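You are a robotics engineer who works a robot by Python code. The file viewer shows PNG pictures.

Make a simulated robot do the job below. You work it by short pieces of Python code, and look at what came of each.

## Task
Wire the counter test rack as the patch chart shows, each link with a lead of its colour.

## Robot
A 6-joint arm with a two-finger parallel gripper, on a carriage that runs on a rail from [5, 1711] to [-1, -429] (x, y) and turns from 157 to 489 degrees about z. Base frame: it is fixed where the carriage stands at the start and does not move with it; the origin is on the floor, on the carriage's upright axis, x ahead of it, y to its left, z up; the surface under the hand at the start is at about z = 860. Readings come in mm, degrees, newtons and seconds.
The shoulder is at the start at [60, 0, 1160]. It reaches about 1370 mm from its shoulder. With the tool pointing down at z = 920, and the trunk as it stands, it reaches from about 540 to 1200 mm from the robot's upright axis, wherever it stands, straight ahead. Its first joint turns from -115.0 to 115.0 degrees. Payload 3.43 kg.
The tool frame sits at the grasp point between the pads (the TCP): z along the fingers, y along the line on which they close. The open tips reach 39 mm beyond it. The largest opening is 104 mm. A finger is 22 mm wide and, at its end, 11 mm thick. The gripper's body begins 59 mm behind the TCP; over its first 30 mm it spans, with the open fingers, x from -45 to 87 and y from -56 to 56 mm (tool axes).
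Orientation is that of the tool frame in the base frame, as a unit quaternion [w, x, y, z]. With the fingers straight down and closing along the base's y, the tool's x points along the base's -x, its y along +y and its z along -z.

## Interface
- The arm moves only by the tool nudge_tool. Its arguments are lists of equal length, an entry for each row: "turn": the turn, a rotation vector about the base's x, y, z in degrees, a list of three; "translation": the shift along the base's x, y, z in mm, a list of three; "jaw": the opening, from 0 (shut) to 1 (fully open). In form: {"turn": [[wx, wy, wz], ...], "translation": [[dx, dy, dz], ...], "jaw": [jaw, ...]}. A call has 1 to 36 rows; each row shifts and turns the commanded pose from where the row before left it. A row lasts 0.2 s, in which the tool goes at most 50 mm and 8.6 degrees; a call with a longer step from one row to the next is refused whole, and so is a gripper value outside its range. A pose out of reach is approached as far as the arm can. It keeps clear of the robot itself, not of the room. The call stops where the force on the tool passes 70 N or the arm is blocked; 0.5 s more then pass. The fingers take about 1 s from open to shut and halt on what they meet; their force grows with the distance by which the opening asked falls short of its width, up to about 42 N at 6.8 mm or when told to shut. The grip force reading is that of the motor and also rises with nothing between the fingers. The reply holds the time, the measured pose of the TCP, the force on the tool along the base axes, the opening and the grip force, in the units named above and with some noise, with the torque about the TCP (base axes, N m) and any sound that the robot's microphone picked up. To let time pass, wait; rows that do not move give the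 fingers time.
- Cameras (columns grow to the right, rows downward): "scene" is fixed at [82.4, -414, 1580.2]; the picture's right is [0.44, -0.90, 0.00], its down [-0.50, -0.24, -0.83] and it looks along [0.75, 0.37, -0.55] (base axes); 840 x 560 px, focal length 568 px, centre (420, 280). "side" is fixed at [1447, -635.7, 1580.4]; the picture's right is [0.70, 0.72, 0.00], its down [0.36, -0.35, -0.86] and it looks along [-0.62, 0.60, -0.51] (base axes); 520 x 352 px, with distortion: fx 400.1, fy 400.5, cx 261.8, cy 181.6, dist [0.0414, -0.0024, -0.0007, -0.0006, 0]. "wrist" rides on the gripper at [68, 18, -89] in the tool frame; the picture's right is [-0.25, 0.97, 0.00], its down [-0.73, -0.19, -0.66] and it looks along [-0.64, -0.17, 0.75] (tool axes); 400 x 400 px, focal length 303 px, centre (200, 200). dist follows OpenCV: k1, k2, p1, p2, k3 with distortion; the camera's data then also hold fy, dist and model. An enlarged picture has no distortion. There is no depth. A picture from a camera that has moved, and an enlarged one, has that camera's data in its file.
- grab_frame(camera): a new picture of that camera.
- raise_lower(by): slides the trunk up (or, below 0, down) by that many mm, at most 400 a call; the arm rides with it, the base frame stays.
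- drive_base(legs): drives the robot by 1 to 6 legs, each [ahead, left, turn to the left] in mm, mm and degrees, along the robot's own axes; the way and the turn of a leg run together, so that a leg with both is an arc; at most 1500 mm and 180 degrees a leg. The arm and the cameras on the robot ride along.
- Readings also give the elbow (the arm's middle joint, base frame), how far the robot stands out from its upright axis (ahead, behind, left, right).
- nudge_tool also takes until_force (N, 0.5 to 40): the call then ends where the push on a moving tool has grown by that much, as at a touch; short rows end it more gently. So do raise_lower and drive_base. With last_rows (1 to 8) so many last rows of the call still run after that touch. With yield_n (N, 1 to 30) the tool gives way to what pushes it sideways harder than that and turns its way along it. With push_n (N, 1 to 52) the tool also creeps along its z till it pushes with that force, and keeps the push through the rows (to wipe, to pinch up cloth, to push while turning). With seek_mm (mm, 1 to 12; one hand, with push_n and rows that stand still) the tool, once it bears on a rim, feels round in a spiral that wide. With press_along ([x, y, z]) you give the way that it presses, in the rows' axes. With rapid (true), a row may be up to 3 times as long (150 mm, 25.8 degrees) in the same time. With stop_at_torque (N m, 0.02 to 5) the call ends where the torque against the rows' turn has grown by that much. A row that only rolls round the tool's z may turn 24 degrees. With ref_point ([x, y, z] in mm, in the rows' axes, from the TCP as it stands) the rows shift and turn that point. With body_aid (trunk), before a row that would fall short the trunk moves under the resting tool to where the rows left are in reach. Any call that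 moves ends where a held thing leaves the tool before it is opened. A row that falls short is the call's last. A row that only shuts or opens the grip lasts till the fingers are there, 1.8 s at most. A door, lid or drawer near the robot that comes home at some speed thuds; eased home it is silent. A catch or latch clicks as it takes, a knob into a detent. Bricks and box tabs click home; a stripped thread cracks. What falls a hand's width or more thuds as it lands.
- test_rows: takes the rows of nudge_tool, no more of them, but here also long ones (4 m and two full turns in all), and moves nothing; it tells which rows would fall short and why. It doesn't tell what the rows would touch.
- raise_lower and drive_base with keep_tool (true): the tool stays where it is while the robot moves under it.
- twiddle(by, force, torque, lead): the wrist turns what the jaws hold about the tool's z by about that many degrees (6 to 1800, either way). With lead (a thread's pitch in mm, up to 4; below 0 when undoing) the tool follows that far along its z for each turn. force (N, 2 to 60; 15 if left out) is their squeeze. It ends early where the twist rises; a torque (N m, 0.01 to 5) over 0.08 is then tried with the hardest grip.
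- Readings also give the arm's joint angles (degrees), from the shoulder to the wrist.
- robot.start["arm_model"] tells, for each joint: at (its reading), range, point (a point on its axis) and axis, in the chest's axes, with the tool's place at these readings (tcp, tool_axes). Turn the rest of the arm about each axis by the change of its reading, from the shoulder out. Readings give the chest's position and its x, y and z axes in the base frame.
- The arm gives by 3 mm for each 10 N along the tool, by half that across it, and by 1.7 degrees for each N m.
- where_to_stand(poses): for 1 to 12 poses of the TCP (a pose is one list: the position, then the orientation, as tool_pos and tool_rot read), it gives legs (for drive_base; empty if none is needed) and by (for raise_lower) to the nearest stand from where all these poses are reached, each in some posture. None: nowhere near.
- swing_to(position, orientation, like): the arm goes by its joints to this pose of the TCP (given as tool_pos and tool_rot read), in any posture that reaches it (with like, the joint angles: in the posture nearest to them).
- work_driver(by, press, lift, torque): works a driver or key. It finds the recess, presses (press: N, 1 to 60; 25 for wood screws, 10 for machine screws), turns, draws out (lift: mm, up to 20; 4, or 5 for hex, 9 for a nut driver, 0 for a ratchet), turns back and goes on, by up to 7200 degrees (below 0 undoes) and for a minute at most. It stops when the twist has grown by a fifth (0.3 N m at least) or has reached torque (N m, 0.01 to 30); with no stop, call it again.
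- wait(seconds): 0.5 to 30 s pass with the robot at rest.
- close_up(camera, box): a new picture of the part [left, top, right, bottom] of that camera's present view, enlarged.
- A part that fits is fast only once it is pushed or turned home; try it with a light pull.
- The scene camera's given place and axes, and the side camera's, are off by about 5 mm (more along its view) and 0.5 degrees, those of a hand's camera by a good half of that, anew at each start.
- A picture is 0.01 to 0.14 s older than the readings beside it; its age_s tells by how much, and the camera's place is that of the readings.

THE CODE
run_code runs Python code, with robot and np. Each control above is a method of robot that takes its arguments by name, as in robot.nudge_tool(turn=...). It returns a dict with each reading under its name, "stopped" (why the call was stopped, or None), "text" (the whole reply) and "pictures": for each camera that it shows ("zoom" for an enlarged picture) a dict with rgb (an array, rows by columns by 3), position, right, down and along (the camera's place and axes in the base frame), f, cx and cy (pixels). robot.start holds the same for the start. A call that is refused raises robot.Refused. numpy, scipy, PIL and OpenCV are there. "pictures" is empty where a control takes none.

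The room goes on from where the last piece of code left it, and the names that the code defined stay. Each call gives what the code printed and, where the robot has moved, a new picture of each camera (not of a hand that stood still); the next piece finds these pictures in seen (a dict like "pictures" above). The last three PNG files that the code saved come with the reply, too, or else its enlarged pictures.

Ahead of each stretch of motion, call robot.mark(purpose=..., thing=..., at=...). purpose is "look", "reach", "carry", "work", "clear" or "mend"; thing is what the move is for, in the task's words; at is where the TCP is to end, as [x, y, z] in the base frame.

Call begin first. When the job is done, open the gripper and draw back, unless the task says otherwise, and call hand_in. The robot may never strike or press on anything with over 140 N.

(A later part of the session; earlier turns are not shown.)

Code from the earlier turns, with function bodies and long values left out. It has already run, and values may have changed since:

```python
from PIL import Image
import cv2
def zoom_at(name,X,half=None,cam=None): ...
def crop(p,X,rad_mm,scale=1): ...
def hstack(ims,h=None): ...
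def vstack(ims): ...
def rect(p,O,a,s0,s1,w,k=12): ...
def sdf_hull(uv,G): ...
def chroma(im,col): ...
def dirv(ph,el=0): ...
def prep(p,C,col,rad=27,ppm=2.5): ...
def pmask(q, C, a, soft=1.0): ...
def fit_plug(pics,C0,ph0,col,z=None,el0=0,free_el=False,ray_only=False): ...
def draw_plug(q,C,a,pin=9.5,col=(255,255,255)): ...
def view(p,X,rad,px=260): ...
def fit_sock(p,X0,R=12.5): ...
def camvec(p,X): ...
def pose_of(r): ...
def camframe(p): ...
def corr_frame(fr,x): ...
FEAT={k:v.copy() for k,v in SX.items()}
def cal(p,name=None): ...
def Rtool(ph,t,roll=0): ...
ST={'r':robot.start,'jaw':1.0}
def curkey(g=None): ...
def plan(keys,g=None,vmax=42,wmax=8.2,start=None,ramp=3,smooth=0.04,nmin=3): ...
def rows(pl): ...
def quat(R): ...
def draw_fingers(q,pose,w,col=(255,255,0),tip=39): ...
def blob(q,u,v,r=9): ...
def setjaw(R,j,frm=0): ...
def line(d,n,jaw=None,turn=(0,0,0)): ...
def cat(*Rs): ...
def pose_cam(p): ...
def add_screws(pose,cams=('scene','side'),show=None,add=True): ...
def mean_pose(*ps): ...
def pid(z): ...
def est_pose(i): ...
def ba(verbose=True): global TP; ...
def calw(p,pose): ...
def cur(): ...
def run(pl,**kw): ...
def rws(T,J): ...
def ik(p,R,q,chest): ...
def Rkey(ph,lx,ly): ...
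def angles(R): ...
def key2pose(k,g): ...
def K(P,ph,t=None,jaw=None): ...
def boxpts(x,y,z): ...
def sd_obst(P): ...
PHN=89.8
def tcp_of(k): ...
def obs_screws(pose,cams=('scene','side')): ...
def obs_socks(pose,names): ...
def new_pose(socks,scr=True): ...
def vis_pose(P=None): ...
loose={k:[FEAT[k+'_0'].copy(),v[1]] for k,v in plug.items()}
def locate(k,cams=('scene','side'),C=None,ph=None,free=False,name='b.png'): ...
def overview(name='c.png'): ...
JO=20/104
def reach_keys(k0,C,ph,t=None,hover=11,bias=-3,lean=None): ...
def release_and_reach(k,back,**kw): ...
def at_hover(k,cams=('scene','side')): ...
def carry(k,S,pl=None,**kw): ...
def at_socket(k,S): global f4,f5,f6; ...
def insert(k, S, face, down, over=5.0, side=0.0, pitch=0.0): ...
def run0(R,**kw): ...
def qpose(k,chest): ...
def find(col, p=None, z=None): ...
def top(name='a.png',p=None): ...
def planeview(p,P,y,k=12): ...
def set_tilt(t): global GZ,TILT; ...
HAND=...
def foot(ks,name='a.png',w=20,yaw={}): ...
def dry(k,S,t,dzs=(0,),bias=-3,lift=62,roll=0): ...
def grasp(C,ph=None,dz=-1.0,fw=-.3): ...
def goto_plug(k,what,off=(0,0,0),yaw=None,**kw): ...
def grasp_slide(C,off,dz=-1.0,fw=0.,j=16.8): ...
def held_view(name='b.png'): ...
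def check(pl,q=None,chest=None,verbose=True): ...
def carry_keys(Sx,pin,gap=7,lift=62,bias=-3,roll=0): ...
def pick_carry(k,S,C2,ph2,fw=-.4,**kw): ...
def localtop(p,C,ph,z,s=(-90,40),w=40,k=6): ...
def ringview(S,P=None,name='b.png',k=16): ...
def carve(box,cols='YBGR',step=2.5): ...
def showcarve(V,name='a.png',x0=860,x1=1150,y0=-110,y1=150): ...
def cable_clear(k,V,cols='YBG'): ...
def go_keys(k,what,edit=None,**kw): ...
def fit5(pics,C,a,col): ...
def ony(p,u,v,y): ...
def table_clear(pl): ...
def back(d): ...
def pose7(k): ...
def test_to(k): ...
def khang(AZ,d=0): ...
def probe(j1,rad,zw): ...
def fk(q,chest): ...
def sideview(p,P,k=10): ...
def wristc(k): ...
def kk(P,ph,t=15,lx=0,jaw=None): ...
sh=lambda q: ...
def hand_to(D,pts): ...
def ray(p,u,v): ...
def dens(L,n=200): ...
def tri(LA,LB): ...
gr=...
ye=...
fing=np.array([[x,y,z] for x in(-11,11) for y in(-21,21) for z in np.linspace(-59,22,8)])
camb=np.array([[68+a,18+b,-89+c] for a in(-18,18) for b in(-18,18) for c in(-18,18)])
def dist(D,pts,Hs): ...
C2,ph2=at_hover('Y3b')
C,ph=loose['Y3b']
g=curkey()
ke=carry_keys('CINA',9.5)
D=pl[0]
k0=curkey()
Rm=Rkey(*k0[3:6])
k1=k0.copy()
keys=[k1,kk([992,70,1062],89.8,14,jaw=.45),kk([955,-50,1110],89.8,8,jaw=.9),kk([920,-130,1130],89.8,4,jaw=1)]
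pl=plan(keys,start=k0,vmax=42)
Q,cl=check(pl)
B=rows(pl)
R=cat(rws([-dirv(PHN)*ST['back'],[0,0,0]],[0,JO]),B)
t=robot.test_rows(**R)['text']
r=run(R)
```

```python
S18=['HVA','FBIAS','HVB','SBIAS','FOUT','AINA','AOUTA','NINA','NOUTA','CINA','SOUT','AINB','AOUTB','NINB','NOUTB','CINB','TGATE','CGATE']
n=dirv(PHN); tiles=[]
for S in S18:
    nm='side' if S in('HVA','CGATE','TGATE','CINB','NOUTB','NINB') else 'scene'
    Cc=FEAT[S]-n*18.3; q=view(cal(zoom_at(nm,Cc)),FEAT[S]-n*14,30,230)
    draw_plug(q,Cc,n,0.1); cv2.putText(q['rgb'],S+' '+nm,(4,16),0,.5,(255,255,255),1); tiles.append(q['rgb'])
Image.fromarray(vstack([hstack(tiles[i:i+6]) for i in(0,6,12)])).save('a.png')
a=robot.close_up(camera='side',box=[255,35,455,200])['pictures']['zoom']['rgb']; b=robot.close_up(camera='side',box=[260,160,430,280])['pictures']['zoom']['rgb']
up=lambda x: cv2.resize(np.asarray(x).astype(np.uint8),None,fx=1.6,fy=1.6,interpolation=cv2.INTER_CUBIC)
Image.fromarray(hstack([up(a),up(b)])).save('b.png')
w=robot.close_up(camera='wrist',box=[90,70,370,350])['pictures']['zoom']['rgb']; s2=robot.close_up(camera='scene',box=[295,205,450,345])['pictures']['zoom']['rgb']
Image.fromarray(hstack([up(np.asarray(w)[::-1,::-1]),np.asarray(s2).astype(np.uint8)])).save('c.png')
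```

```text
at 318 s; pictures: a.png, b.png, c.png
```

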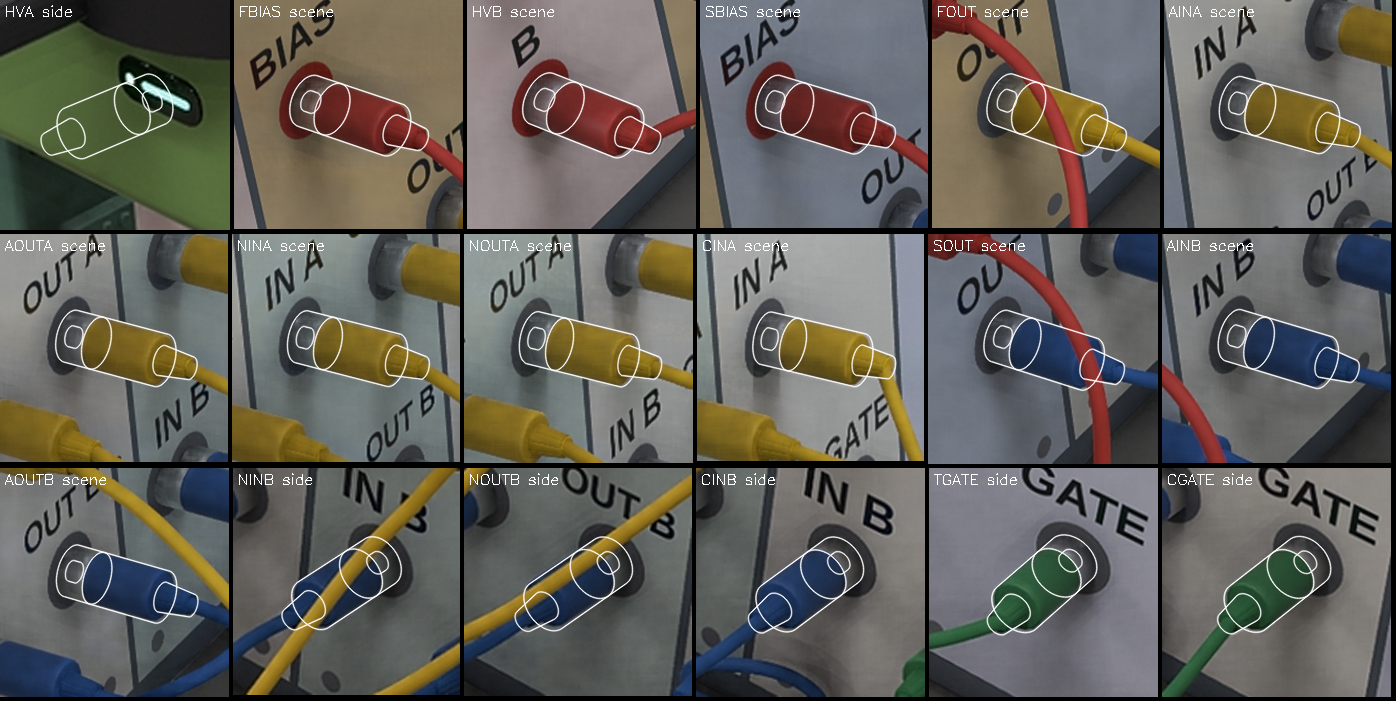

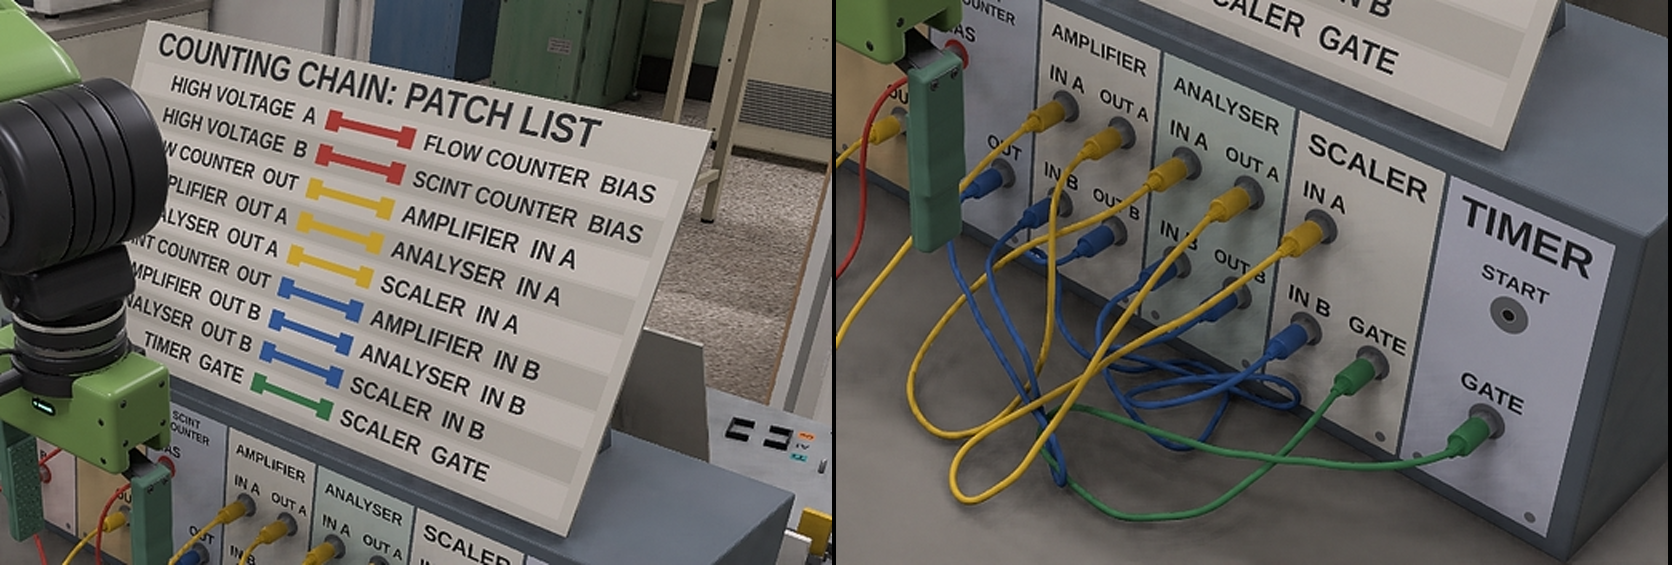

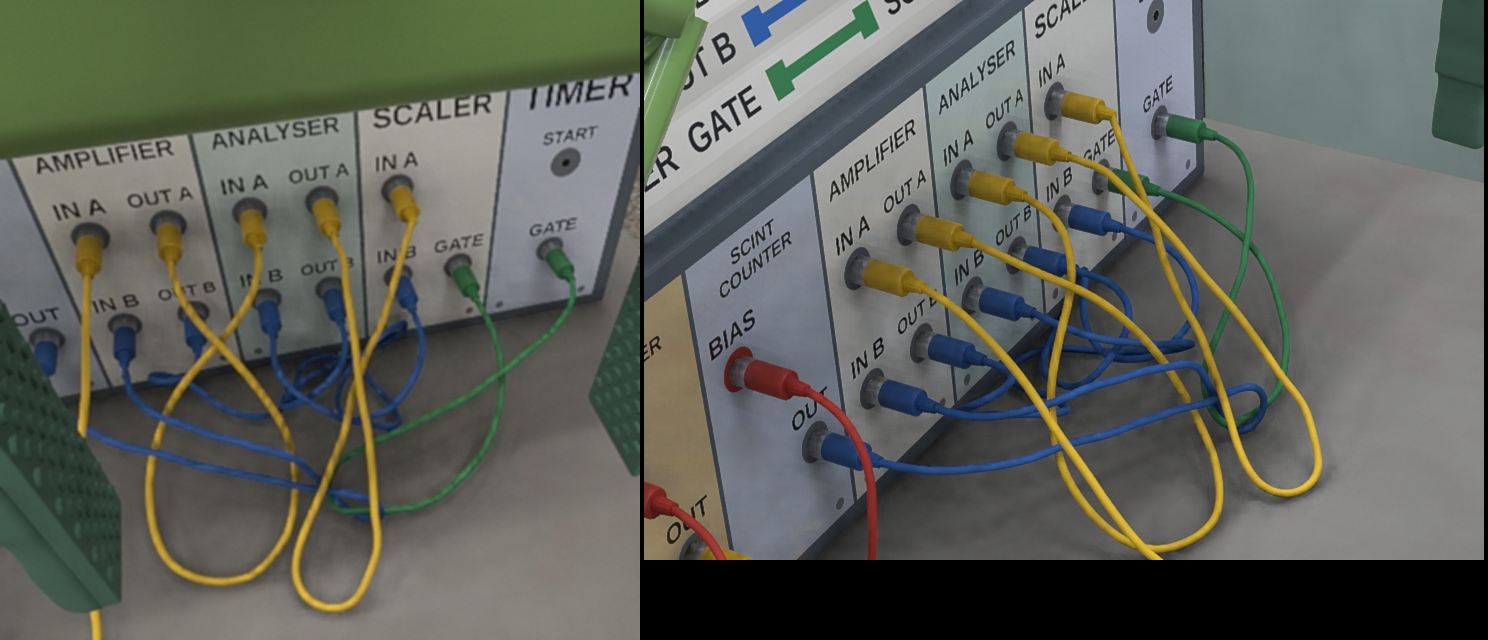

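```python
tiles=[]
for S in('HVA','NINB','NOUTB'):
    Cc=FEAT[S]-n*18.3; q=view(cal(zoom_at('scene',Cc)),FEAT[S]-n*14,30,330); draw_plug(q,Cc,n,0.1); cv2.putText(q['rgb'],S,(4,16),0,.5,(255,255,255),1); tiles.append(q['rgb'])
Image.fromarray(hstack(tiles)).save('a.png')
X=np.array([925,115,885.])
def big(p,k,g=1.5): return np.clip(cv2.resize(np.asarray(p['rgb']).astype(np.uint8),None,fx=k,fy=k,interpolation=cv2.INTER_CUBIC)*g,0,255).astype(np.uint8)
Image.fromarray(big(zoom_at('side',X,half=36),2.4)).save('b.png')
Image.fromarray(hstack([big(robot.close_up(camera='wrist',box=[180,140,300,260])['pictures']['zoom'],1.9)[::-1,::-1],big(robot.close_up(camera='scene',box=[330,250,415,320])['pictures']['zoom'],1.3)])).save('c.png')
```

```text
at 318 s; pictures: a.png, b.png, c.png
```

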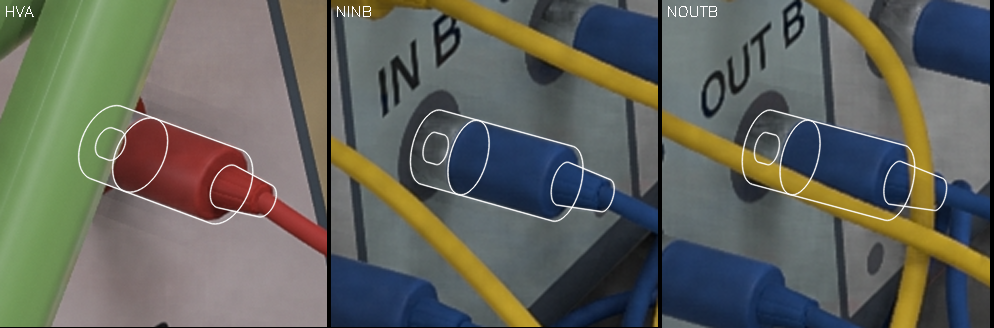

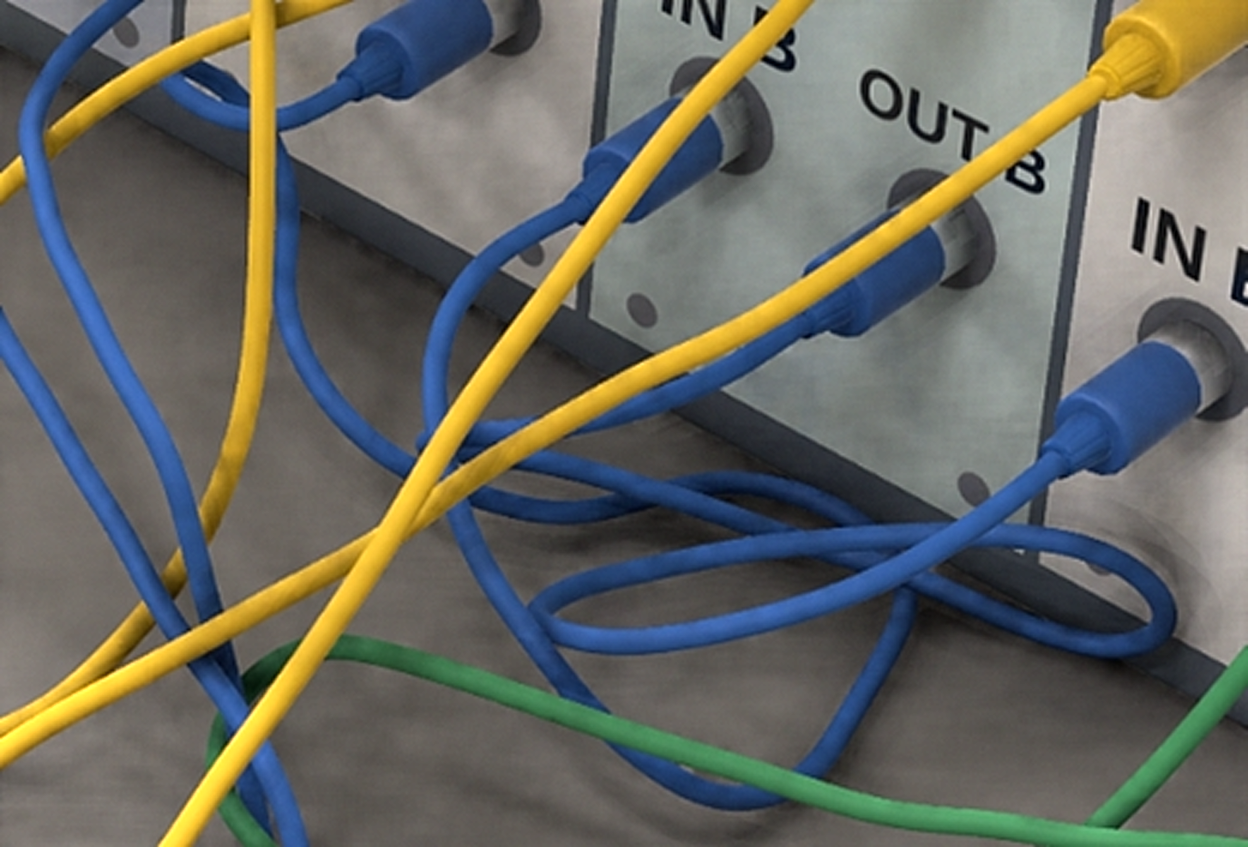

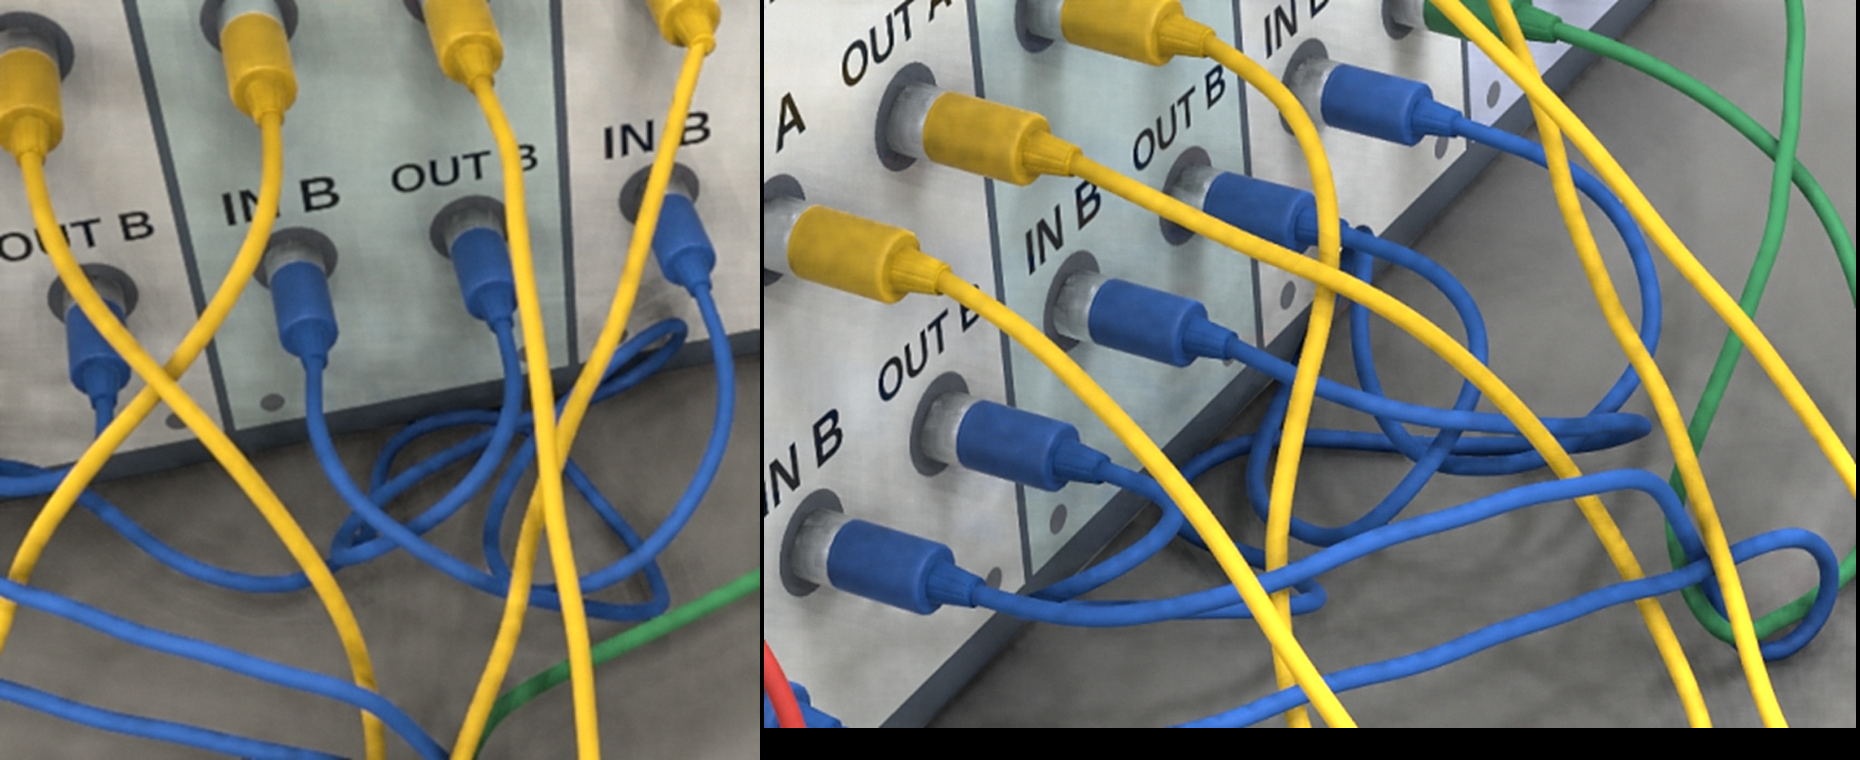

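Request:
hand_in()

```text
Handed in.
```

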